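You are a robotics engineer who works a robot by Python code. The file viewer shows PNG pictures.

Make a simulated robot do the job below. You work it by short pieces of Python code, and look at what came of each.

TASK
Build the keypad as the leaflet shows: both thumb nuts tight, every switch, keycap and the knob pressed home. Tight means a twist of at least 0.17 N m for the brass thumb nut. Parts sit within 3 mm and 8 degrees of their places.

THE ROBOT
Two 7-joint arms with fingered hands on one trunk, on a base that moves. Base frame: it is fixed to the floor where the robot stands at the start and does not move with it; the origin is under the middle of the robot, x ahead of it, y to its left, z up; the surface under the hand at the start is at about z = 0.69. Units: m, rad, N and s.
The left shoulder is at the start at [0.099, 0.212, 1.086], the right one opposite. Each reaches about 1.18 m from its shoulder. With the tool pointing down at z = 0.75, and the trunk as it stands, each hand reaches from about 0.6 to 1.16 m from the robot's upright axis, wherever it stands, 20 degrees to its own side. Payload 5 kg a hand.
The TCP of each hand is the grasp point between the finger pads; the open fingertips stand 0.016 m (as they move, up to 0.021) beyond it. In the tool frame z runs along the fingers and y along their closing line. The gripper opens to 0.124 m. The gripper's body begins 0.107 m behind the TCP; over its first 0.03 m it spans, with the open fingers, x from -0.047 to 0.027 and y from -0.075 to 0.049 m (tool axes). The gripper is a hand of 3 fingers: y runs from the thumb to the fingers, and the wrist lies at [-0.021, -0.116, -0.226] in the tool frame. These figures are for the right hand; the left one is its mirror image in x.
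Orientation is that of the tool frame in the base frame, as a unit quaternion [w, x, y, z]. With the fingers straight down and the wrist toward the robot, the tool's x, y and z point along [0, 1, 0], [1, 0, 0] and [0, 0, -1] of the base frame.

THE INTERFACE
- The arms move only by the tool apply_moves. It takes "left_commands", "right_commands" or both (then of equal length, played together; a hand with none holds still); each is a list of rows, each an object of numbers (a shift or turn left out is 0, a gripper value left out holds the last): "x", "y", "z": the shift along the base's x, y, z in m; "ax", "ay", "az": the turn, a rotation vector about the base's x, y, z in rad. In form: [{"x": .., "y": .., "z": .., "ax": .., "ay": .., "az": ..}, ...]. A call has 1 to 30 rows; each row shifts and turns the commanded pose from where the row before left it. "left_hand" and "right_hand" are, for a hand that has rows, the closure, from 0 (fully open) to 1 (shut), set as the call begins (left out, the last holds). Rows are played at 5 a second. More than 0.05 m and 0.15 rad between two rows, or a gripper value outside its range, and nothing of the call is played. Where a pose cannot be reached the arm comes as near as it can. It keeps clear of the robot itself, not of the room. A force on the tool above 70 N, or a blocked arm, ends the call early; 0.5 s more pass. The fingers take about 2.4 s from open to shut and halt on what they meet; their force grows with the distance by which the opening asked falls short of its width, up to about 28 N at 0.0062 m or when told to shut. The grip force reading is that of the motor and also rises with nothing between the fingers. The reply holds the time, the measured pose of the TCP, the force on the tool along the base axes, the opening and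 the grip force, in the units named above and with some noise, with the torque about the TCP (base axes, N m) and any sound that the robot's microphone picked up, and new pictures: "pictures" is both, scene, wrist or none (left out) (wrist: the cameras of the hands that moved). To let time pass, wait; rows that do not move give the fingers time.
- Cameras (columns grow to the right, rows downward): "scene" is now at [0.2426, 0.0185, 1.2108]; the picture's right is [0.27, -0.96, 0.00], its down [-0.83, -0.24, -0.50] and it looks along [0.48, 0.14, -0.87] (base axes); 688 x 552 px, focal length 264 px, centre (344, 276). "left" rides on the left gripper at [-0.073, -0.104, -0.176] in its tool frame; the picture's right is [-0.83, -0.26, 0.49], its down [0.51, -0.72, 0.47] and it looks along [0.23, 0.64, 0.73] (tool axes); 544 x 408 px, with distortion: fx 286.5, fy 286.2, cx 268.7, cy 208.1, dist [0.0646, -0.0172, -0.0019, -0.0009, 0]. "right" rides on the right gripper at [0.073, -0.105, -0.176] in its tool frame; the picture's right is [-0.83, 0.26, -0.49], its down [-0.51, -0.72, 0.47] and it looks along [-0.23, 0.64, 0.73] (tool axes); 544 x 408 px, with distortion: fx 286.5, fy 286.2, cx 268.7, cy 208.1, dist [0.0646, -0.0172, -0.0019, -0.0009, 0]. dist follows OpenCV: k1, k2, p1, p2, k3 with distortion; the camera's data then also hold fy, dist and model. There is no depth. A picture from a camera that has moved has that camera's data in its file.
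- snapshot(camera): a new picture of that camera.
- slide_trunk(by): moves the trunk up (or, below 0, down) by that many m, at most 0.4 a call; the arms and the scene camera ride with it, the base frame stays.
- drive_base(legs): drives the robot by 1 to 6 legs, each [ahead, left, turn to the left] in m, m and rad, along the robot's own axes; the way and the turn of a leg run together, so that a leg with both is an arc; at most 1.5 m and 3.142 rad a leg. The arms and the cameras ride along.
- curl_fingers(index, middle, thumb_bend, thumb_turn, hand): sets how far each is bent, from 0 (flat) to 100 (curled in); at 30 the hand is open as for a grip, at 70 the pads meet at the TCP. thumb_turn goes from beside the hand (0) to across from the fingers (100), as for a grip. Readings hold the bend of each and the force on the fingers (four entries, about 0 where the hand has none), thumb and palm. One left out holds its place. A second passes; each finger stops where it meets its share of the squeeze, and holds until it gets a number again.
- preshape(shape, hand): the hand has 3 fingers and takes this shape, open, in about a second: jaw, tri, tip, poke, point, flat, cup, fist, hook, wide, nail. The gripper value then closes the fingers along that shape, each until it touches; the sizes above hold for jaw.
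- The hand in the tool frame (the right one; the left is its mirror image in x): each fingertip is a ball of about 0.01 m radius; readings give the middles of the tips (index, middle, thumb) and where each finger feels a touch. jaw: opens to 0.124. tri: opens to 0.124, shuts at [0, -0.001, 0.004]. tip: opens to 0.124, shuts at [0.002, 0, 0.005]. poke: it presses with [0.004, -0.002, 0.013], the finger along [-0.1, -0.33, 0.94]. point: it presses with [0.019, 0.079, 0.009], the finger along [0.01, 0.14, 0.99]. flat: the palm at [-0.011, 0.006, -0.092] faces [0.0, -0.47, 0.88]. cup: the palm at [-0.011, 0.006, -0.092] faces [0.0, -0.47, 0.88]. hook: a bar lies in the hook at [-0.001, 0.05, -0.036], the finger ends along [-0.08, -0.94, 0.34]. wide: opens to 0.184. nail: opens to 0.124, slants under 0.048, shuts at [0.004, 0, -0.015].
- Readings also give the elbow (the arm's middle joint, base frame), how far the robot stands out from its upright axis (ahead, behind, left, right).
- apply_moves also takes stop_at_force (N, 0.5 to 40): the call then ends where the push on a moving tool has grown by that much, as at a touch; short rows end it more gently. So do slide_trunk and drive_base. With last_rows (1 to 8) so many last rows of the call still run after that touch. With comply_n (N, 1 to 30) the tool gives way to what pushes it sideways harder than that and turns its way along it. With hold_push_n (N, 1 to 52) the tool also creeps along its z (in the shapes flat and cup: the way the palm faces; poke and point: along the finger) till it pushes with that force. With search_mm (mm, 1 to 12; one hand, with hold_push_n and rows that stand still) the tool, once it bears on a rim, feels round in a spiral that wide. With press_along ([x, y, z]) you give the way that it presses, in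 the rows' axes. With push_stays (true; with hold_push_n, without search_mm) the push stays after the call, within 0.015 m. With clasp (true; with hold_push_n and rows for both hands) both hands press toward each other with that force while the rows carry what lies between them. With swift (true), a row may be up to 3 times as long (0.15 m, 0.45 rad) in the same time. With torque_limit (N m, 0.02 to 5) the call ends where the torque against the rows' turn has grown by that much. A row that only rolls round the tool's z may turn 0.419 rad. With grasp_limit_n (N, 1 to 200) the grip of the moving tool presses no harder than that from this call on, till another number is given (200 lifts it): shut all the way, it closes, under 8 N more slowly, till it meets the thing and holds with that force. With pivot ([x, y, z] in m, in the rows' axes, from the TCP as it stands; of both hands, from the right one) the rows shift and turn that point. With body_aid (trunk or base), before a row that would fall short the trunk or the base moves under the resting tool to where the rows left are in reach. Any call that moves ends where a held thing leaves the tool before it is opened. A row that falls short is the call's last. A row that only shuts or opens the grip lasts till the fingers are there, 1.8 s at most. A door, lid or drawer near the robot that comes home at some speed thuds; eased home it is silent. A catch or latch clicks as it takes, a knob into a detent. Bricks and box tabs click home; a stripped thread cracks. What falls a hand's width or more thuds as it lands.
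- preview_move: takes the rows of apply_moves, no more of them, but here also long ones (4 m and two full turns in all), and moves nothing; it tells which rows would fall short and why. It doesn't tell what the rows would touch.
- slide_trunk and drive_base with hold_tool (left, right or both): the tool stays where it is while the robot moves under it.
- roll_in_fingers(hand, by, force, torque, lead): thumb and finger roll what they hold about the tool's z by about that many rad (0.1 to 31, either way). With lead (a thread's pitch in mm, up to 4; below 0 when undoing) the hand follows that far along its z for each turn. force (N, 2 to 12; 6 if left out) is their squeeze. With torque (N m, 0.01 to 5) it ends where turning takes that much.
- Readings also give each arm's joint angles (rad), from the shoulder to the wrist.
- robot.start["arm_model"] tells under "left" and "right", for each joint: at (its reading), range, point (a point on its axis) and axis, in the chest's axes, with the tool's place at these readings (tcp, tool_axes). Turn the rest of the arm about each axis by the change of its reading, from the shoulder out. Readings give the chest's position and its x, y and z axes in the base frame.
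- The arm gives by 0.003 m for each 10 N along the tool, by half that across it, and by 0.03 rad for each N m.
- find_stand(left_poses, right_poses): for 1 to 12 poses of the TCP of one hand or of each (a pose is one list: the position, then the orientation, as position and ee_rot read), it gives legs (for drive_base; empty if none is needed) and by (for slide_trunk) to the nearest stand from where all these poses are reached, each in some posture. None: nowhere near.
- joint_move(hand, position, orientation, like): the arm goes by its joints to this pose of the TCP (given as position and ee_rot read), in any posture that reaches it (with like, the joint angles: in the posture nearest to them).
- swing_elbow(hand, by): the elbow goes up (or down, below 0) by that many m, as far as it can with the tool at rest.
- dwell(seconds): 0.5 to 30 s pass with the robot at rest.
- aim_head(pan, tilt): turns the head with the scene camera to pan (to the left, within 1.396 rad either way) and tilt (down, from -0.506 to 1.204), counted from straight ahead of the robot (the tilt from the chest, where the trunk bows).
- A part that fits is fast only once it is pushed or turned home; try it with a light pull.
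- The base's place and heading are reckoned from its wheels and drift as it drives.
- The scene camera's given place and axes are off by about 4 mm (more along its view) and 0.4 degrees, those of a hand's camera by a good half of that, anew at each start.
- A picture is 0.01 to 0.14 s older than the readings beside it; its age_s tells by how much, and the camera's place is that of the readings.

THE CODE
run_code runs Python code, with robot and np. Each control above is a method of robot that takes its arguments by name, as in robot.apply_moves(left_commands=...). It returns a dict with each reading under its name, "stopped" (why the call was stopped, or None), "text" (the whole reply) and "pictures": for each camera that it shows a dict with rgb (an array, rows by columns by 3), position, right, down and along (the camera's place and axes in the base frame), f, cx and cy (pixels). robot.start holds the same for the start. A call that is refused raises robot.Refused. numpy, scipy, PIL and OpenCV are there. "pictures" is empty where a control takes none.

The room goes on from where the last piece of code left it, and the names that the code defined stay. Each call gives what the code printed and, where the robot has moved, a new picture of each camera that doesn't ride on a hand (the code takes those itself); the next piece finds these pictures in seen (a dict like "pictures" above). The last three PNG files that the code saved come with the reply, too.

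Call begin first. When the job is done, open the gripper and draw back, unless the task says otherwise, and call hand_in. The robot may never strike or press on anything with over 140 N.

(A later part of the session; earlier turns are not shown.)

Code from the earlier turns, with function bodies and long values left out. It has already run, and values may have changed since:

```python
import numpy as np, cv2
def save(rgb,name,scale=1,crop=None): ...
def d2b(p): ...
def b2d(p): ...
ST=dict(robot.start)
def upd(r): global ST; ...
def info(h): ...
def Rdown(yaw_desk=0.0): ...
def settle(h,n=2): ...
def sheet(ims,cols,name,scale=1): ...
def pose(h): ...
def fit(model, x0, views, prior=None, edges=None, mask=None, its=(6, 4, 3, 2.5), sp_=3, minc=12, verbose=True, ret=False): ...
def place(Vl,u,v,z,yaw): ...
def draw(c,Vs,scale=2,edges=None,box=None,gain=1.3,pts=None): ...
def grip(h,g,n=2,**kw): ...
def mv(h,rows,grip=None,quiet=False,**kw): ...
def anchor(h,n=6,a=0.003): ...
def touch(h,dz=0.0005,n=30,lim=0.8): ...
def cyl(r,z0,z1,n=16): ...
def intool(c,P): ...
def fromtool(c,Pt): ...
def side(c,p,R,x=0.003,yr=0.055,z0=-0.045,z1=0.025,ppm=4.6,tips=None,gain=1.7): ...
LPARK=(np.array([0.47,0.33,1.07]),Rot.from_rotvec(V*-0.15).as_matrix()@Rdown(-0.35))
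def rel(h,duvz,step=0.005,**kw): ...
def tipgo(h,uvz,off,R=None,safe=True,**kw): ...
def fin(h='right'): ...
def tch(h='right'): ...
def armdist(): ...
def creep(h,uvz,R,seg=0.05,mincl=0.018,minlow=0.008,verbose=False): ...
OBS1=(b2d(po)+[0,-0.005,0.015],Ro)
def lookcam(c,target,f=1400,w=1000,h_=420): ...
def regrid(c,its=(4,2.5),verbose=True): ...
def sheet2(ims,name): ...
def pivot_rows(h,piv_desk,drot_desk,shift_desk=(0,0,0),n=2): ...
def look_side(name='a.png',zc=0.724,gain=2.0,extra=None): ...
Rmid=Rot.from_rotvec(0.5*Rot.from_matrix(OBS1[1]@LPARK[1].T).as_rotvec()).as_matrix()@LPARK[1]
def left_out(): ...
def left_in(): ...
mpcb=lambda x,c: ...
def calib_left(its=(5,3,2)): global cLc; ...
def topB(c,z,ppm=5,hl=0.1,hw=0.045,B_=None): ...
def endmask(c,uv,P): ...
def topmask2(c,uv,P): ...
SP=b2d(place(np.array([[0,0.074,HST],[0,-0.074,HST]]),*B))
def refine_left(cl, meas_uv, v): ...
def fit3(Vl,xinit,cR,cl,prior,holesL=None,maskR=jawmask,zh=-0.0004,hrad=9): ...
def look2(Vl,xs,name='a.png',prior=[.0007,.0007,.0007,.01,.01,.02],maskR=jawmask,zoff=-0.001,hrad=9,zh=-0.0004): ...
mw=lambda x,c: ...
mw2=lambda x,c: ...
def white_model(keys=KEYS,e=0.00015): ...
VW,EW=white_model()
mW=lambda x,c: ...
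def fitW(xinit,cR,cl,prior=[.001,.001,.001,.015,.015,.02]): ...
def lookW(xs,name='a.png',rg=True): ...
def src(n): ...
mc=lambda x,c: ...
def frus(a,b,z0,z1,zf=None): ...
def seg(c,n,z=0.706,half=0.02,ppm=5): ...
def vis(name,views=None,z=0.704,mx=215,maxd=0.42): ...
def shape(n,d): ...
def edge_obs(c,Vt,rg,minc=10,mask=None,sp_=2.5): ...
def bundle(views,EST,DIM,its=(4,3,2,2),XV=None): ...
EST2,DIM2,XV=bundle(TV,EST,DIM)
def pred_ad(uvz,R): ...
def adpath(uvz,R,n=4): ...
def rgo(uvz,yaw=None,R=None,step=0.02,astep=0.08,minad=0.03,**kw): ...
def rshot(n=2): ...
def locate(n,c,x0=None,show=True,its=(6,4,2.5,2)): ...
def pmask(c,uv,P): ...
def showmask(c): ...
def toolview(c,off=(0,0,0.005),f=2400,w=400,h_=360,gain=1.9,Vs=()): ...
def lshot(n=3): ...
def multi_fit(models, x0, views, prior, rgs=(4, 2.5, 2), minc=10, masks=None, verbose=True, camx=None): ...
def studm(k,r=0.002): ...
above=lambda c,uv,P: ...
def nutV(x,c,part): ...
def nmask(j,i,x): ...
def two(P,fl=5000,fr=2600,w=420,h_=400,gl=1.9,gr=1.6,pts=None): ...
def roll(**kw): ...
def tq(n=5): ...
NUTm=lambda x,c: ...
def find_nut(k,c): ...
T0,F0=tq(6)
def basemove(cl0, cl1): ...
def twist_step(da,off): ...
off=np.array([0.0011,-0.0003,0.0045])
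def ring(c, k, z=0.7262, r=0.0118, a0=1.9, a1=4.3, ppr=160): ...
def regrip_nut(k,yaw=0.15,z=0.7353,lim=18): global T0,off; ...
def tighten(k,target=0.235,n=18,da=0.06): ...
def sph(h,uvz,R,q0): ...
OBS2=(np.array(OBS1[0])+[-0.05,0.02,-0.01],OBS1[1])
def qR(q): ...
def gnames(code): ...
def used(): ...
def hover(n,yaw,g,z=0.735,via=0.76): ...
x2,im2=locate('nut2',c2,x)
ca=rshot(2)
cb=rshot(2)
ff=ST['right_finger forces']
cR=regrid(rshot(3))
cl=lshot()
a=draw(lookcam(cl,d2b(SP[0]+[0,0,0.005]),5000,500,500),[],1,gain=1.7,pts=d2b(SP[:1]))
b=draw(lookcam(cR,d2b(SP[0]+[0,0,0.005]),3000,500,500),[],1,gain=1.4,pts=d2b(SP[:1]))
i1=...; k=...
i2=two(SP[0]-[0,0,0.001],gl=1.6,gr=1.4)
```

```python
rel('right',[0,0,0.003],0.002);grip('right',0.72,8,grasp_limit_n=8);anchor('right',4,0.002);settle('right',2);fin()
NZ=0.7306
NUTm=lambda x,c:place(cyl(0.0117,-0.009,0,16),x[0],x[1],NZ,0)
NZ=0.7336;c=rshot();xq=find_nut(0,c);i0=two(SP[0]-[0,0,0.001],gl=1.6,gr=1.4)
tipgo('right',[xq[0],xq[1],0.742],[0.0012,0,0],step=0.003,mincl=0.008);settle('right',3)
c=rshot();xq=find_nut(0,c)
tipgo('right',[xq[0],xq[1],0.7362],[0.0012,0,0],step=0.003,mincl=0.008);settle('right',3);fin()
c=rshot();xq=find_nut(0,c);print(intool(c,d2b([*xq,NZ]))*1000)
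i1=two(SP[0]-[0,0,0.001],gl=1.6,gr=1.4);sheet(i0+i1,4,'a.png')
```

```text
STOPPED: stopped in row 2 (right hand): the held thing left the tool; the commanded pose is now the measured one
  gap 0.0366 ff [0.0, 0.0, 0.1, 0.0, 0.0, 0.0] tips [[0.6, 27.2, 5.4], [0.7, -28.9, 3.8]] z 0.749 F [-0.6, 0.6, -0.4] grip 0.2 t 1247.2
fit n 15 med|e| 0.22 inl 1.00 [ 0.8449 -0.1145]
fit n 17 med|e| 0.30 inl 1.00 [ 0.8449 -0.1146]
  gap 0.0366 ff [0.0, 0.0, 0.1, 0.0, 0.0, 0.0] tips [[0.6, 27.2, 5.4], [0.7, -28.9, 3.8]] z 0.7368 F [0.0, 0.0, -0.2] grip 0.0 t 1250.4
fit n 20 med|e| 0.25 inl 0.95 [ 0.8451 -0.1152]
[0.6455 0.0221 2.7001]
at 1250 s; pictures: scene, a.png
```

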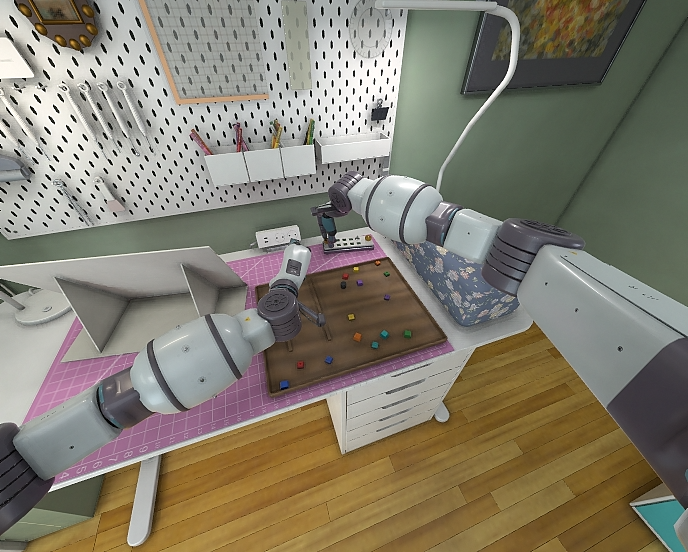

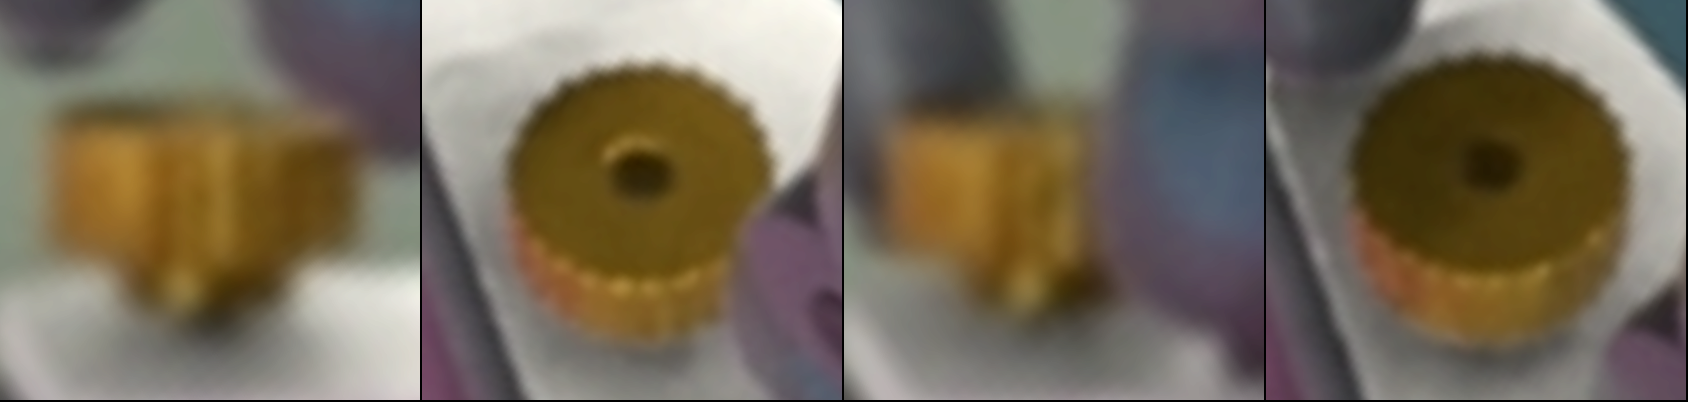

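```python
cl0=lshot(3)
r=roll(by=6.28,force=6,lead=0.5)
i2=two(SP[0]-[0,0,0.001],gl=1.6,gr=1.4)
r=roll(by=9.5,force=6,lead=0.4)
i3=two(SP[0]-[0,0,0.001],gl=1.6,gr=1.4);sheet(i1+i2+i3,4,'a.png')
```

```text
right_wrist_force: [-0.5, -0.2, 0.3]
right_mean force: [0.41, 0.2, 0.04]
right_ft_torque: [-0.04, 0.01, 0.0]
right_finger_gap: 0.0265
right_grasp_force: 0.1
right_finger forces: [0.0, 0.1, 0.1, 0.0, 0.1, 0.0]
right_fingertips: [[0.0073, 0.0216, 0.0057], [-0.0133, -0.0036, -0.0612], [-0.0061, -0.0234, 0.0024]]
fingers rolled: 6.248
strokes: 9
pos [ 0.8463 -0.1164  0.7363] t 1271.4
right_wrist_force: [0.8, 0.3, -0.1]
right_mean force: [-0.46, -0.6, 0.09]
right_ft_torque: [0.01, -0.02, 0.0]
right_finger_gap: 0.0215
right_grasp_force: 0.1
right_finger forces: [0.1, 0.1, 0.0, 0.1, 0.0, 0.1]
right_fingertips: [[0.0096, 0.0216, 0.0048], [-0.0122, -0.0038, -0.0609], [-0.0072, -0.0226, 0.0034]]
fingers rolled: 9.529
strokes: 14
pos [ 0.8462 -0.1161  0.7358] t 1301.9
at 1302 s; pictures: scene, a.png
```

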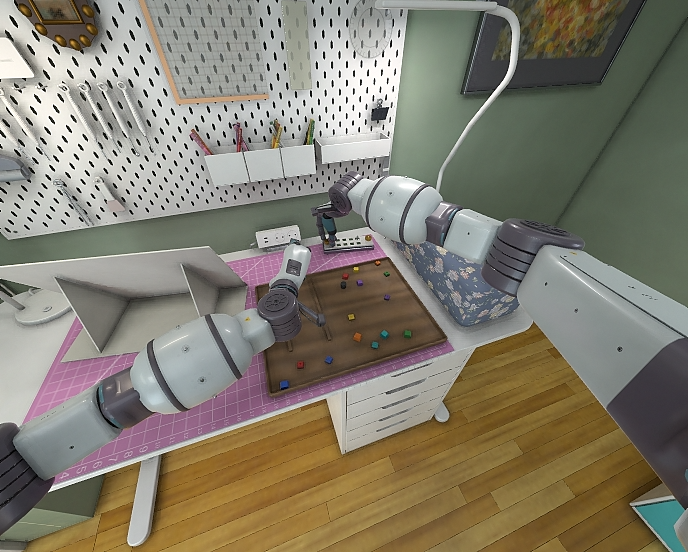

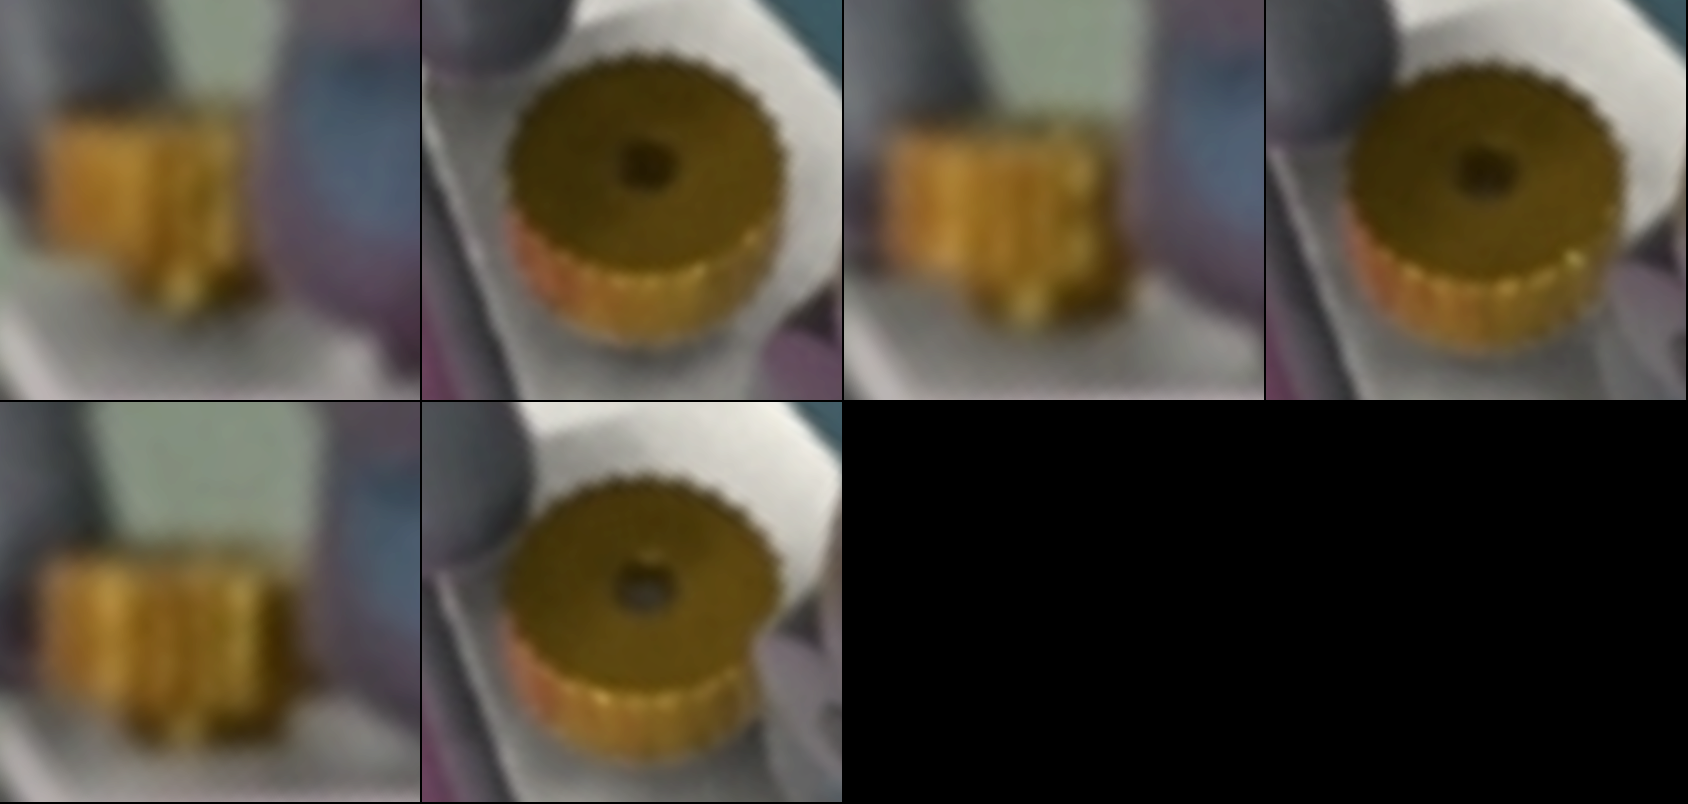

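```python
r=roll(by=2.8,force=6)
i4=two(SP[0]-[0,0,0.001],gl=1.6,gr=1.4);sheet(i3+i4,4,'a.png');print(basemove(cl0,lshot(2)))
```

```text
right_wrist_force: [-0.5, 0.3, -0.5]
right_mean force: [-0.69, -0.47, -0.06]
right_ft_torque: [0.02, -0.01, 0.0]
right_finger_gap: 0.017
right_grasp_force: 0.0
right_finger forces: [0.1, 0.1, 0.1, 0.0, 0.0, 0.0]
right_fingertips: [[0.0107, 0.0209, 0.0056], [-0.0122, -0.0038, -0.0609], [-0.0098, -0.0192, 0.0041]]
fingers rolled: 2.81
strokes: 6
pos [ 0.8463 -0.1153  0.7353] t 1316.8
[[0.07999999821186066, 0.25999999046325684], [-0.05000000074505806, 0.15000000596046448]]
at 1317 s; pictures: scene, a.png
```

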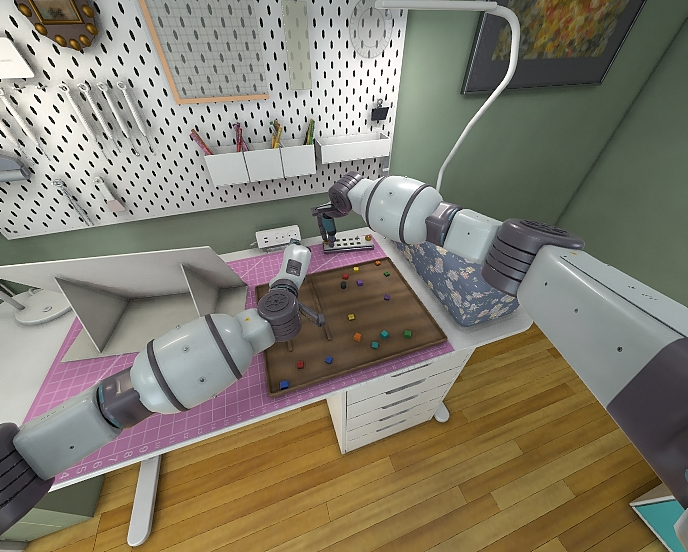

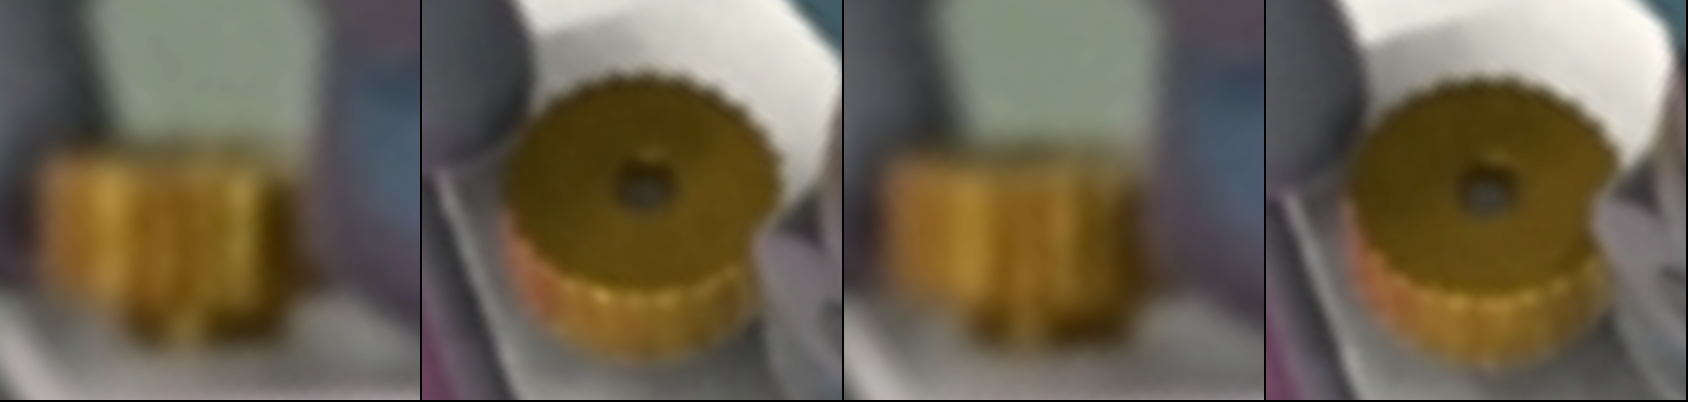

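```python
NZ=0.7306
def regrip_nut(k,yaw=0.15,z=0.7353,lim=18):
    global T0,off
    grip('right',0.72,6);p=b2d(pose('right')[0]);rel('right',[0,0,0.003],0.002)
    rgo(p+[0,0,0.003],yaw,step=0.01,astep=0.06,mincl=0.008,minad=0.02);anchor('right',4,0.002);settle('right',2)
    c=rshot();xq=find_nut(k,c)
    tipgo('right',[xq[0],xq[1],z],[0.0013,0.0,0],step=0.002,mincl=0.008);settle('right',3);fin()
    c=rshot();xq=find_nut(k,c);off=intool(c,d2b([*xq,0.7306]));print('nut in tool',off*1000)
    T0,F0=tq(8);print('T0',T0,F0)
    grip('right',1.0,8,grasp_limit_n=lim);fin();tch();off=off+[0,-0.0005,0]
regrip_nut(0);print(tighten(0,n=15));print(armdist());info('right')
sheet(two(SP[0]-[0,0,0.003]),2,'a.png');tch()
```

```text
fit n 17 med|e| 0.26 inl 1.00 [ 0.8457 -0.1153]
  gap 0.0313 ff [0.1, 0.0, 0.0, 0.1, 0.0, 0.0] tips [[1.1, 27.6, 4.9], [-0.4, -27.9, 4.7]] z 0.7361 F [-0.7, 0.8, -0.6] grip 0.1 t 1324.0
fit n 21 med|e| 0.24 inl 1.00 [ 0.8458 -0.1146]
nut in tool [1.9217 0.1237 4.8262]
T0 [ 0.0012 -0.0112  0.01  ] [-0.0412  0.0238 -0.0612]
  gap 0.014 ff [14.6, 0.0, 0.1, 0.0, 15.0, 0.0] tips [[3.1, 15.5, 4.8], [-0.1, -15.9, 2.8]] z 0.7349 F [0.6, -1.8, -0.7] grip 17.6 t 1330.4
   ['right_touch: [[0.0029, 0.0115, 0.0048], -, [0.0009, -0.0114, 0.0031]]']
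0.06 Tz 0.004 F [-1.  -1.6 -0.1] [14.3 16.1] [[3.1, 15.5, 4.8], [-1.7, -15.8, 3.0]] [[0.1, 0.2], [-0.1, 0.2]]
0.12 Tz 0.007 F [ 0.2 -0.2 -0. ] [6.5 6.3] [[3.2, 15.7, 4.9], [1.3, -17.2, 3.2]] [[0.0, 0.2], [-0.1, 0.2]]
0.18 Tz 0.036 F [-0.1 -0.2 -0.2] [6.8 6.9] [[3.2, 15.7, 4.9], [0.9, -16.2, 3.6]] [[-0.1, 0.3], [-0.1, 0.2]]
0.24 Tz 0.022 F [0.9 0.4 0.3] [8.2 8. ] [[3.2, 15.7, 4.9], [0.7, -16.8, 3.0]] [[-0.1, 0.3], [-0.1, 0.1]]
0.3 Tz 0.038 F [ 0.8 -0.3 -0.1] [16.2 15.7] [[3.2, 15.4, 5.3], [-0.2, -16.6, 3.0]] [[-0.2, 0.4], [-0.1, 0.2]]
0.36 Tz 0.067 F [-0.   0.5  0. ] [16. 16.] [[3.2, 15.4, 5.3], [-0.7, -16.5, 2.6]] [[-0.2, 0.4], [-0.0, 0.1]]
0.42 Tz 0.099 F [-0.4 -0.9  0. ] [15.5 15.8] [[3.2, 15.4, 5.3], [0.6, -16.8, 3.1]] [[-0.4, 0.7], [-0.0, 0.2]]
0.48 Tz 0.053 F [-0.2 -0.1 -0. ] [15.7 15.8] [[3.2, 15.4, 5.3], [0.6, -16.8, 3.1]] [[-0.4, 0.6], [0.0, 0.1]]
0.54 Tz 0.058 F [0.5 0.  0.3] [16.4 15.5] [[3.2, 15.4, 5.3], [0.9, -17.4, 2.6]] [[-0.3, 0.4], [-0.0, 0.1]]
0.6 Tz 0.085 F [0.9 0.6 0.2] [16.4 16. ] [[3.2, 15.4, 5.3], [0.4, -17.2, 2.5]] [[-0.2, 0.3], [0.0, 0.1]]
0.66 Tz 0.079 F [-0.4  0.5  0.1] [16.2 16.7] [[3.2, 15.4, 5.3], [0.4, -17.2, 2.5]] [[-0.5, 0.6], [0.1, 0.1]]
0.72 Tz 0.087 F [-0.  -0.   0.1] [17.4 17.1] [[3.8, 14.8, 3.4], [0.9, -16.2, 3.2]] [[-0.6, 0.8], [-0.0, 0.1]]
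0.78 Tz 0.089 F [-0.3  0.5 -0.2] [17.  17.6] [[3.8, 14.8, 3.4], [0.9, -16.2, 3.2]] [[-0.5, 0.6], [0.1, 0.1]]
0.84 Tz 0.086 F [-0.2  0.  -0. ] [17.  17.4] [[3.8, 14.8, 3.4], [0.9, -16.2, 3.2]] [[-0.4, 0.4], [0.1, 0.0]]
0.9 Tz 0.112 F [-0.2  1.  -0.1] [17.1 17.6] [[3.8, 14.8, 3.4], [0.7, -16.2, 2.8]] [[-0.4, 0.4], [0.1, 0.0]]
False
0.037
right t 1363.9 desk [ 0.8447 -0.1163  0.7352] base [0.8378 0.1584 0.7352] F [-1.0, 0.8, 0.9] gap 0.0143 ff [17.1, 0.1, 0.1, 0.1, 17.6, 0.0] elbow [ 0.3566 -0.2675  0.9949] q [1.834, 0.34, -1.325, 1.023, 0.6, -1.386, 1.41] (np.float64(0.036), 'peg', 'hand')
   ['right_touch: [[0.0021, 0.0113, 0.0042], -, [0.0013, -0.0117, 0.0034]]']
at 1364 s; pictures: scene, a.png
```

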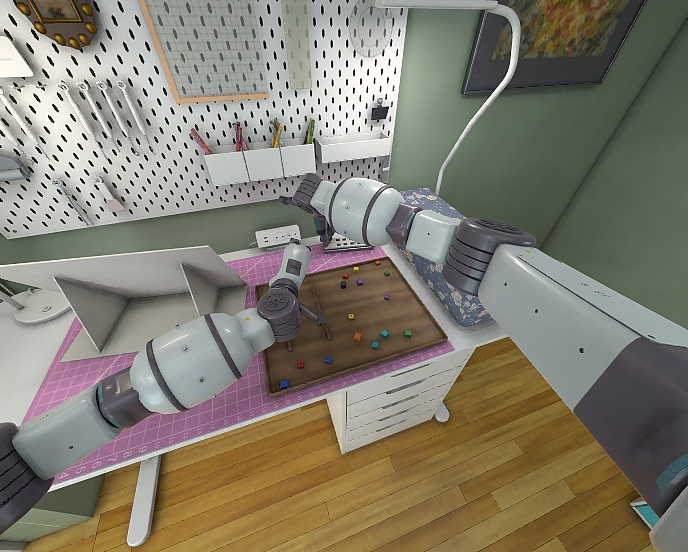

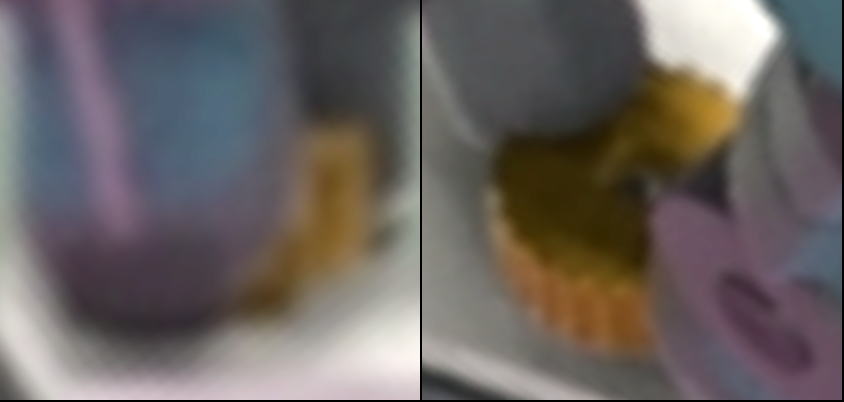

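```python
for rep in range(2):
    regrip_nut(0);ok=tighten(0,n=16);print(ok)
    if ok: break
sheet(two(SP[0]-[0,0,0.003]),2,'a.png');tch()
```

```text
fit n 19 med|e| 0.29 inl 1.00 [ 0.8463 -0.115 ]
  gap 0.035 ff [0.1, 0.0, 0.0, 0.0, 0.0, 0.0] tips [[0.1, 26.4, 5.7], [0.2, -28.3, 3.4]] z 0.7349 F [0.3, -0.1, 0.3] grip 0.0 t 1374.2
fit n 21 med|e| 0.31 inl 1.00 [ 0.8465 -0.1147]
nut in tool [1.6189 0.2603 4.6529]
T0 [-0.0038  0.01   -0.    ] [-0.1062 -0.0525 -0.18  ]
  gap 0.0161 ff [15.4, 0.0, 0.1, 0.0, 13.5, 0.0] tips [[2.9, 15.6, 5.0], [0.3, -15.8, 2.6]] z 0.7345 F [2.0, 0.7, -1.0] grip 17.8 t 1380.6
   ['right_touch: [[0.003, 0.0118, 0.0043], -, [0.0016, -0.0107, 0.003]]']
0.06 Tz 0.035 F [ 3.1 -0.5 -0.1] [16.9 14.1] [[2.9, 15.6, 5.0], [0.3, -16.0, 1.5]] [[-0.2, -0.0], [-0.2, -0.2]]
0.12 Tz 0.099 F [ 1.6  0.1 -0.1] [15.6 14.1] [[2.9, 15.3, 5.6], [-1.6, -17.0, 2.3]] [[-0.0, 0.2], [-0.2, 0.2]]
0.18 Tz 0.143 F [-0.1  0.1  0. ] [15.7 15.7] [[2.6, 13.4, 4.8], [-1.6, -17.0, 2.3]] [[-0.1, 0.4], [-0.1, 0.1]]
0.24 Tz 0.119 F [ 1.3 -1.2  0.3] [16.3 15.6] [[3.5, 14.6, 5.0], [0.5, -17.3, 2.6]] [[-0.2, 0.4], [-0.1, 0.2]]
0.3 Tz 0.143 F [-0.  -0.1  0.1] [16.1 16.1] [[3.5, 14.6, 5.0], [0.5, -17.3, 2.6]] [[-0.2, 0.5], [0.0, 0.1]]
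0.36 Tz 0.176 F [-0.2  0.1 -0. ] [16.1 16.5] [[3.5, 14.6, 5.0], [0.5, -17.3, 2.6]] [[-0.3, 0.6], [0.0, 0.1]]
0.42 Tz 0.183 F [-0.1 -0.  -0. ] [16.2 16.4] [[3.5, 14.6, 5.0], [0.5, -17.3, 2.6]] [[-0.4, 0.7], [-0.0, 0.1]]
0.48 Tz 0.173 F [-0.3  0.2 -0.1] [16.1 16.8] [[3.5, 14.6, 5.0], [0.5, -17.3, 2.6]] [[-0.4, 0.6], [0.0, 0.1]]
0.54 Tz 0.136 F [-0.8 -0.8 -0. ] [16.5 16.9] [[3.5, 14.6, 5.0], [0.5, -17.3, 2.6]] [[-0.4, 0.6], [-0.0, 0.1]]
0.6 Tz 0.182 F [-0.5  0.   0.3] [16.2 16.8] [[3.5, 14.6, 5.0], [0.2, -17.3, 2.9]] [[-0.5, 0.7], [-0.0, 0.1]]
0.66 Tz 0.189 F [-0.3 -0.  -0.2] [16.5 16.8] [[3.5, 14.6, 5.0], [0.2, -17.3, 2.9]] [[-0.7, 0.8], [0.0, 0.1]]
0.72 Tz 0.202 F [-0.4  0.5  0.1] [16.5 16.8] [[3.5, 14.6, 5.0], [0.2, -17.3, 2.9]] [[-0.7, 0.8], [-0.0, 0.1]]
0.78 Tz 0.203 F [-0.2  0.2  0.1] [16.6 16.9] [[3.5, 14.6, 5.0], [0.2, -17.3, 2.9]] [[-0.6, 0.6], [-0.0, 0.1]]
0.84 Tz 0.216 F [0.1 0.3 0. ] [16.9 17.1] [[3.5, 14.6, 5.0], [0.1, -16.7, 3.4]] [[-0.4, 0.4], [-0.0, 0.1]]
0.9 Tz 0.203 F [-0.   0.5 -0. ] [17.  17.1] [[3.5, 14.6, 5.0], [0.1, -16.7, 3.4]] [[-0.4, 0.4], [-0.0, 0.1]]
0.96 Tz 0.211 F [0.9 0.6 0. ] [17.6 16.9] [[3.5, 14.6, 5.0], [0.1, -16.7, 3.4]] [[-0.5, 0.4], [-0.1, 0.1]]
False
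fit n 20 med|e| 0.23 inl 1.00 [ 0.8462 -0.1147]
  gap 0.0347 ff [0.0, 0.1, 0.0, 0.0, 0.0, 0.0] tips [[0.9, 27.5, 5.3], [-0.3, -28.0, 3.7]] z 0.7358 F [-0.5, 0.2, -0.5] grip 0.1 t 1425.8
fit n 19 med|e| 0.24 inl 0.95 [ 0.8465 -0.1151]
nut in tool [0.8535 0.2174 4.7387]
T0 [ 0.0075  0.0087 -0.0063] [-0.1187  0.045  -0.0387]
  gap 0.0136 ff [15.9, 0.0, 0.0, 0.0, 15.2, 0.1] tips [[2.9, 14.9, 5.6], [0.7, -16.0, 2.4]] z 0.7358 F [0.7, -0.8, 0.1] grip 18.3 t 1432.2
   ['right_touch: [[0.0031, 0.0104, 0.0048], -, [0.0009, -0.0107, 0.0024]]']
0.06 Tz 0.047 F [ 0.8  0.6 -0.3] [16.  14.8] [[4.2, 14.8, 4.6], [0.7, -16.0, 2.4]] [[0.0, 0.2], [-0.1, 0.1]]
0.12 Tz 0.095 F [ 2.2 -0.1  0.3] [17.3 15. ] [[4.2, 14.8, 4.6], [0.7, -16.0, 2.4]] [[-0.1, 0.2], [-0.2, 0.1]]
0.18 Tz 0.200 F [0.4 0.1 0.2] [17.1 17. ] [[4.2, 14.8, 4.6], [0.7, -16.0, 2.4]] [[-0.1, 0.3], [0.0, 0.1]]
0.24 Tz 0.220 F [0.9 0.2 0.3] [18.3 17.7] [[4.2, 14.8, 4.6], [1.3, -16.1, 3.1]] [[-0.2, 0.4], [-0.0, 0.1]]
0.3 Tz 0.233 F [-0.1 -0.2  0.2] [17.9 18.1] [[4.2, 14.8, 4.6], [1.3, -16.1, 3.1]] [[-0.2, 0.4], [-0.0, 0.1]]
   check 0.215
0.36 Tz 0.259 F [-0.3  0.1  0.2] [17.9 18.4] [[4.2, 14.8, 4.6], [1.3, -16.1, 3.1]] [[-0.3, 0.6], [0.1, 0.1]]
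   check 0.241
True
   ['right_touch: [[0.003, 0.0108, 0.0055], -, [0.0021, -0.0119, 0.0036]]']
at 1452 s; pictures: scene, a.png
```

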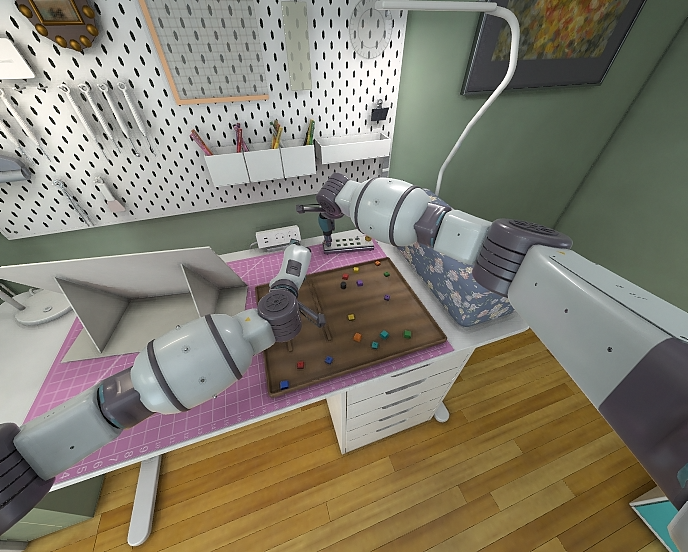

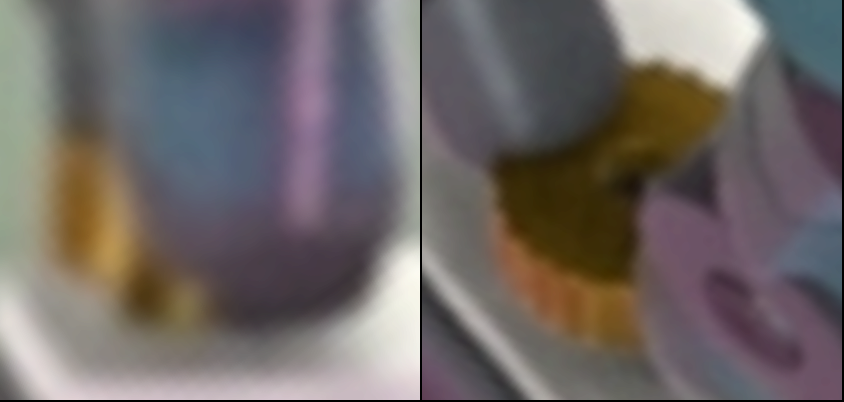

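```python
grip('right',0.72,6);rel('right',[0,0,0.018],0.005)
rgo([SP[1][0],SP[1][1],0.753],0.1,step=0.015,mincl=0.008);settle('right',2)
c=rshot();xq=find_nut(1,c)
tipgo('right',[xq[0],xq[1],0.738],[0.0013,0,0],step=0.003);settle('right',2);cl0=lshot(3)
regrip_nut(1,z=0.7356);ok=tighten(1,n=9);print(ok)
sheet(two(SP[1]-[0,0,0.003]),2,'a.png');tch()
```

```text
fit n 13 med|e| 0.26 inl 1.00 [ 0.8205 -0.2599]
fit n 17 med|e| 0.21 inl 0.94 [ 0.8203 -0.26  ]
  gap 0.0362 ff [0.0, 0.1, 0.0, 0.0, 0.1, 0.0] tips [[1.3, 27.0, 5.2], [0.0, -28.3, 3.1]] z 0.7359 F [-0.2, 0.0, -0.8] grip 0.1 t 1467.0
fit n 20 med|e| 0.24 inl 0.90 [ 0.8208 -0.2601]
nut in tool [1.1096 0.5515 5.029 ]
T0 [-0.01   -0.0037 -0.01  ] [ 0.015  -0.0925  0.1313]
  gap 0.0163 ff [15.6, 0.1, 0.1, 0.0, 14.7, 0.0] tips [[2.3, 19.4, 5.9], [-0.4, -18.3, 2.7]] z 0.7361 F [1.7, -0.2, 1.2] grip 17.9 t 1474.0
   ['right_touch: [[0.0028, 0.0118, 0.0062], -, [0.0015, -0.0099, 0.0036]]']
0.06 Tz 0.050 F [ 0.4 -1.3 -0.1] [16.1 16.1] [[2.3, 19.4, 5.9], [0.4, -18.4, 3.1]] [[-0.1, 0.0], [-0.1, 0.0]]
0.12 Tz 0.137 F [ 0.1 -1.   0.2] [17.1 17.2] [[4.0, 18.5, 5.6], [0.4, -18.4, 3.1]] [[-0.1, 0.1], [-0.0, 0.1]]
0.18 Tz 0.205 F [1.1 0.2 1.4] [20.1 19. ] [[1.4, 19.0, 5.0], [1.2, -17.7, 2.8]] [[-0.0, 0.0], [0.1, 0.0]]
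0.24 Tz 0.258 F [ 0.9 -0.2 -0.1] [19.7 19.2] [[1.4, 19.0, 5.0], [0.6, -19.2, 3.0]] [[0.0, -0.1], [-0.0, 0.0]]
   check 0.241
True
   ['right_touch: [[0.0003, 0.0124, 0.0051], -, [0.0017, -0.0118, 0.0043]]']
at 1486 s; pictures: scene, a.png
```

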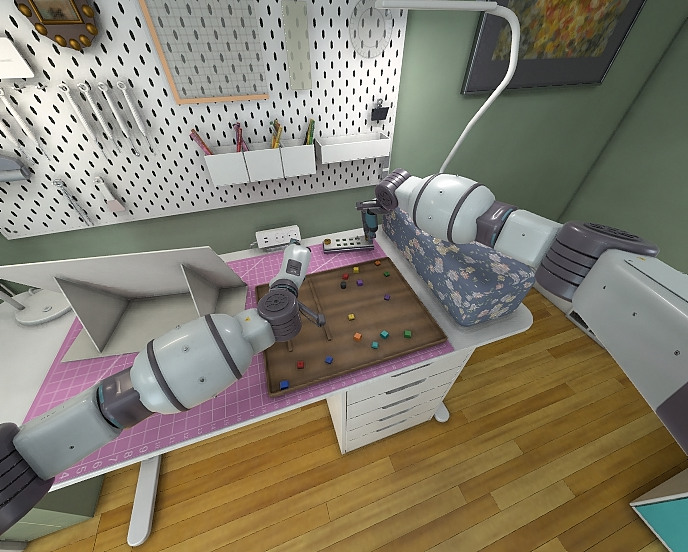

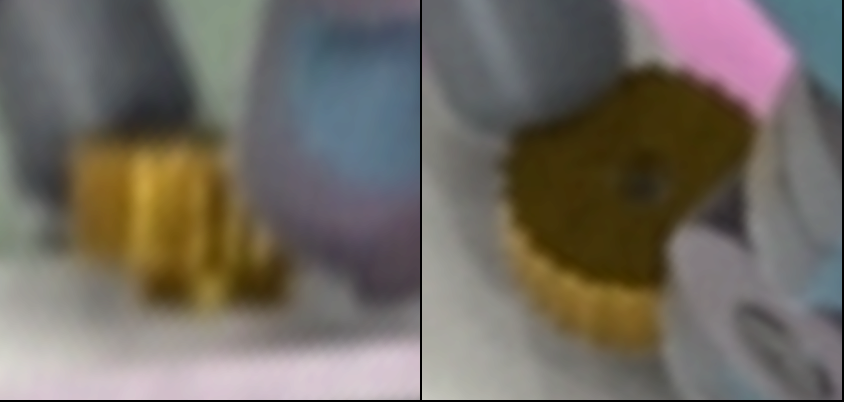

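```python
grip('right',0.72,6,grasp_limit_n=6);rel('right',[0,0,0.025],0.005)
XWs=[]
for uvz,y in (([0.81,-0.275,0.76],-0.1),([0.775,-0.27,0.755],-0.3),([0.79,-0.275,0.755],0.15)):
    rgo(uvz,y,step=0.015);anchor('right',4,0.002);settle('right',3);c=regrid(rshot(3))
    XWs.append(fit(mW,[0.833,-0.1877,0.7178,-0.171],[c],edges=EW,mask=lambda c,uv,P:pmask(c,uv,P)&(np.min([np.linalg.norm(b2d(P)[:,:2]-s[:2],axis=1) for s in SP],0)>0.024),prior=[0.01,0.01,0.002,0.1]))
print(np.array(XWs))
for y in (0.7,0.9,1.1): print(y,pred_ad([0.70,-0.14,0.775],Rdown(y)))
```

```text
regrid n 104 tool shift [-0.15 -0.54  0.15] rot [-0.7  0.4  2. ]
fit n 150 med|e| 0.05 inl 1.00 [ 0.8323 -0.1877  0.719  -0.1747]
  regrid n 104 tool shift [-0.12 -1.49  0.52] rot [3.  2.4 1.5]
fit n 147 med|e| 0.05 inl 1.00 [ 0.8323 -0.1876  0.719  -0.1742]
  regrid n 167 tool shift [-0.56 -0.59  0.28] rot [ 0.7  1.4 -0.1]
fit n 122 med|e| 0.08 inl 0.98 [ 0.8322 -0.1877  0.7189 -0.1738]
[[ 0.8323 -0.1877  0.719  -0.1747]
 [ 0.8323 -0.1876  0.719  -0.1742]
 [ 0.8322 -0.1877  0.7189 -0.1738]]
0.7 (0.068, (np.float64(0.061), 'bolster', 'fore'), np.float64(0.0))
0.9 (0.061, (np.float64(0.055), 'bolster', 'fore'), np.float64(0.0))
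1.1 (0.055, (np.float64(0.051), 'bolster', 'fore'), np.float64(0.0))
at 1502 s; pictures: scene
```

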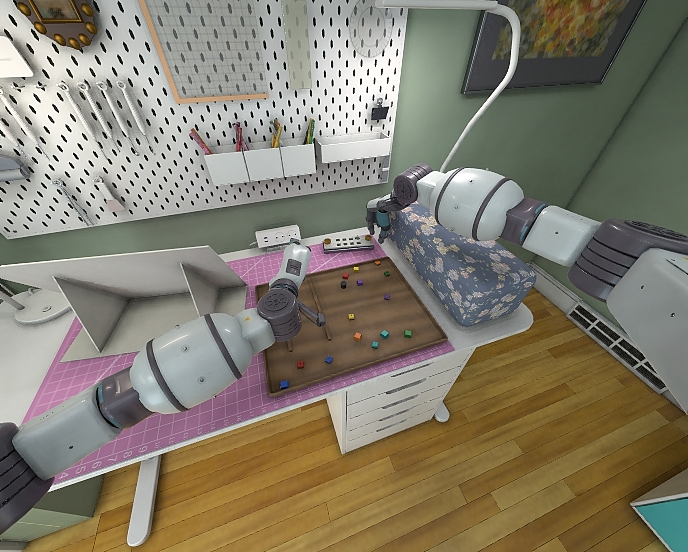

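```python
XP=np.mean(XWs,0)
rgo([0.74,-0.2,0.775],0.4,step=0.02);rgo([0.68,-0.11,0.775],1.0,step=0.02,minad=0.02);info('right');print(armdist())
upd(robot.preshape(shape='nail',hand='right'));anchor('right',4,0.002)
ims=[]
for g in (0.78,0.86,0.89):
    grip('right',g,10);settle('right',2);t=np.array(ST['right_fingertips']);print(g,ST['right_finger_gap'],(t*1000).round(1).tolist())
    cl=lshot(4);p,R=pose('right');ims.append(side(cl,p,R,x=0.002,yr=0.06,z0=-0.05,z1=0.015,ppm=6,tips=t[[0,2]],gain=2.0))
    c=rshot(2);ims.append(toolview(c,(0,0,-0.008),f=1500,w=600,h_=390,gain=1.9))
sheet(ims,2,'a.png');print((cl['position']-p)@R)
```

```text
right t 1505.4 desk [ 0.6797 -0.1102  0.7748] base [0.6794 0.1117 0.7748] F [-0.4, 0.1, 0.5] gap 0.035 ff [0.0, 0.0, 0.0, 0.0, 0.1, 0.0] elbow [ 0.2502 -0.4416  1.0077] q [1.777, 0.763, -1.267, 1.475, 1.581, -0.991, -0.485] (np.float64(0.064), 'bolster', 'fore')
0.026
0.78 0.0283 [[5.1, 22.5, -14.8], [-12.5, -3.9, -56.5], [3.1, -24.8, -16.5]]
0.86 0.0183 [[4.9, 19.5, -14.2], [-12.5, -3.9, -56.5], [3.0, -20.1, -16.5]]
0.89 0.0143 [[4.6, 17.5, -14.8], [-12.5, -3.9, -56.5], [2.7, -17.5, -15.9]]
[ 0.2184 -0.0065 -0.008 ]
at 1519 s; pictures: scene, a.png
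```

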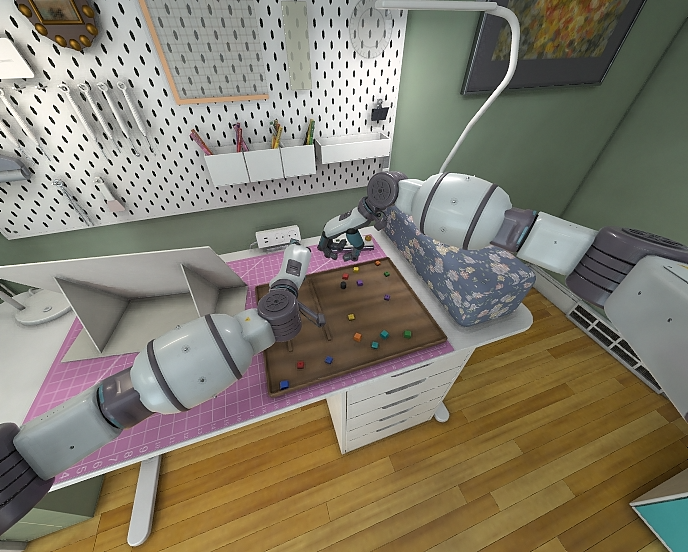

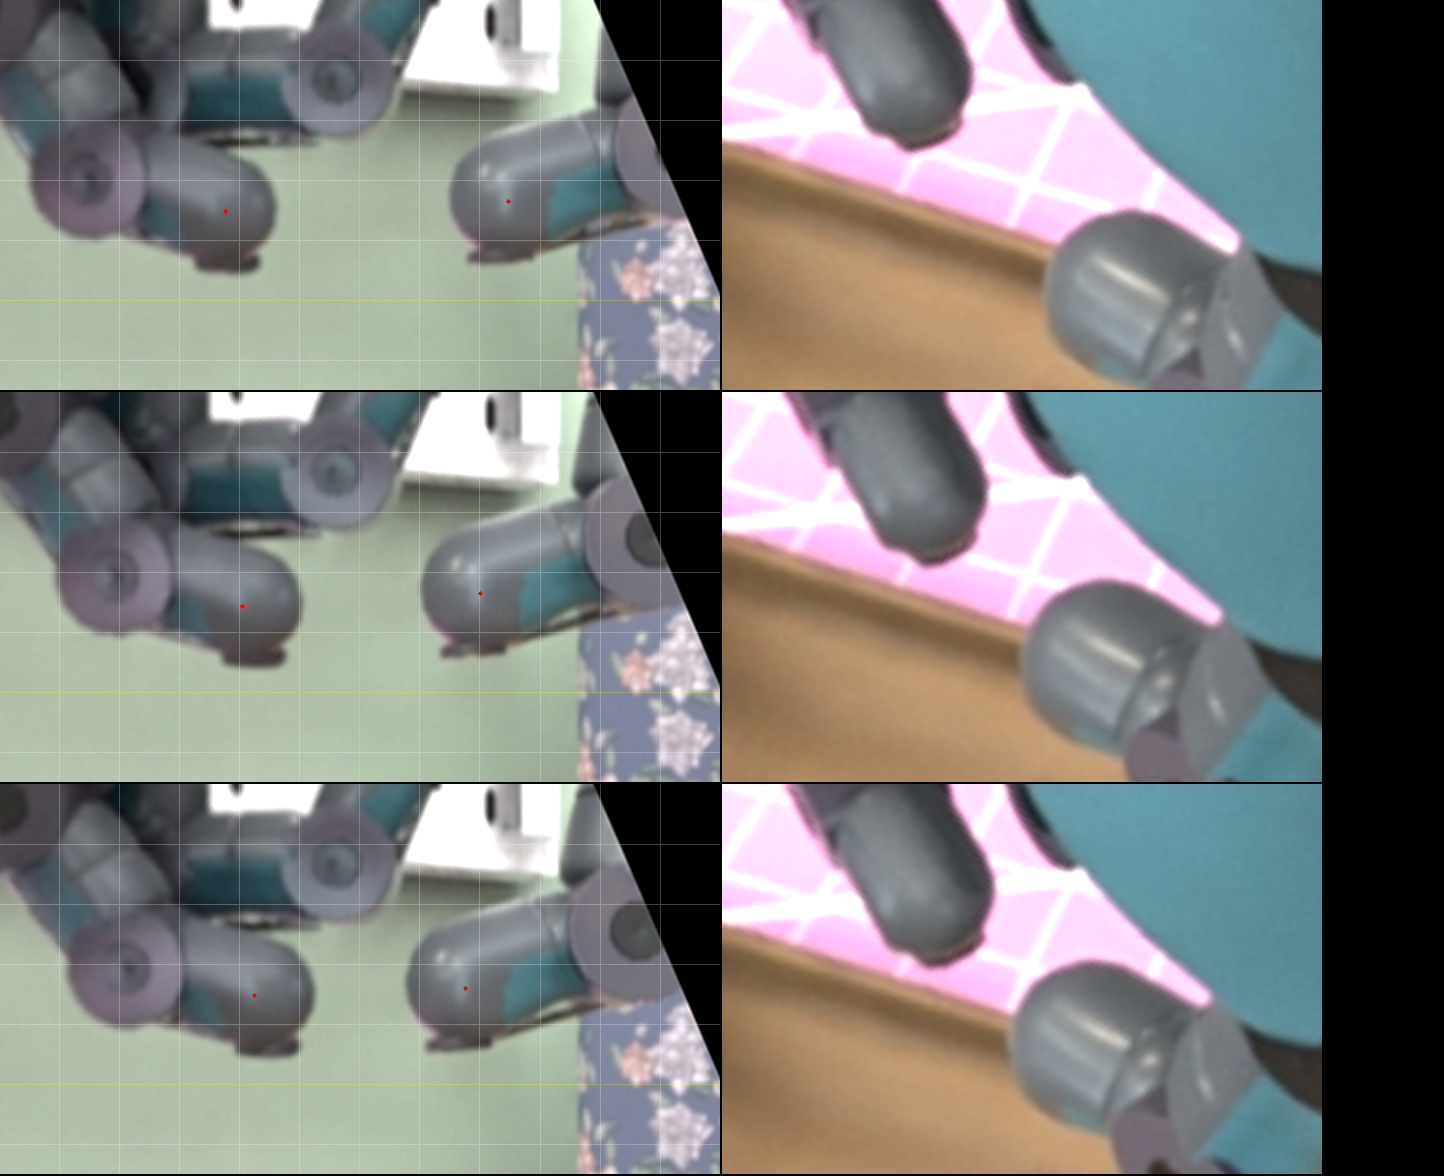

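```python
grip('right',0.8,2)
rgo([0.70,-0.17,0.775],0.7,step=0.02,minad=0.02);rgo([0.72,-0.22,0.775],0.0,step=0.02)
def left_out():
    creep('left',[0.62,0.02,0.88],OBS1[1],seg=0.08);creep('left',[0.52,0.08,1.0],Rmid,seg=0.09);creep('left',LPARK[0],LPARK[1],seg=0.1)
def left_in(ob=None):
    ob=ob or OBS2
    creep('left',[0.52,0.08,1.0],Rmid,seg=0.1);creep('left',[0.62,0.02,0.88],OBS1[1],seg=0.09);creep('left',ob[0],ob[1],seg=0.04);settle('left',3)
left_out()
def pmask(c,uv,P):
    x,y=uv[:,0],uv[:,1]
    nail='tips' in c and c['tips'][0,2]<-0.005
    if nail: ok=(x<226)|((y<300)&(x<272+np.clip(285-y,0,90)*0.36))|(y<115)|((y>=300)&(x<255))
    else: ok=(x<226)|((y<300)&(x<278+np.clip(285-y,0,90)*0.40))|(y<115)|((y>=300)&(x<262))
    if 'tips' in c:
        t=c['tips'];w=P-c['position'];w=w/np.linalg.norm(w,axis=1,keepdims=True)
        caps=((0,0.0105,[0,0.022,-0.006],0.001),(2,0.0118,[0,-0.028,-0.009],0.001)) if nail else ((0,0.0108,[0,0.012,-0.03],0.004),(2,0.0125,[0,-0.012,-0.03],0.004))
        sp_=[(t[i]+s*np.array(back),rr+gr*s) for i,rr,back,gr in caps for s in np.linspace(0,1,5)]
        if nail: sp_+=[(t[0]+[dx,-0.002,0.009],0.0056) for dx in (-0.002,0.002)]
        for q,rr in sp_:
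            d=fromtool(c,q)-c['position'];L=np.linalg.norm(d);ok&=np.linalg.norm(np.cross(w,d/L),axis=1)*L>rr
    return ok
hover('s_red',EST2['s_red'][2],0.80,z=0.73)
c=rshot();x,im=locate('s_red',c);fin();sheet([im,showmask(c),draw(c,[],1)],3,'a.png')
```

```text
2 [0.62 0.02 0.88] (np.float64(0.097), 'stand', 'hand') (0.09, 'upper') 0.092 [0.3028 0.5135 0.8738]
2 [0.52 0.08 1.  ] (np.float64(0.088), 'stand', 'tip') (0.156, 'upper') 0.189 [0.3365 0.5369 0.9469]
3 [0.47 0.33 1.07] (np.float64(0.119), 'stand', 'fing') (0.3, 'upper') 0.443 [0.1735 0.7331 1.0477]
fit n 20 med|e| 0.16 inl 1.00 [ 0.4228  0.0707 -0.2409]
  gap 0.0246 ff [0.0, 0.1, 0.1, 0.0, 0.1, 0.0] tips [[5.3, 21.5, -14.2], [2.4, -23.6, -15.4]] z 0.7285 F [-0.1, 0.1, -0.6] grip 0.1 t 1541.5
at 1542 s; pictures: scene, a.png
```

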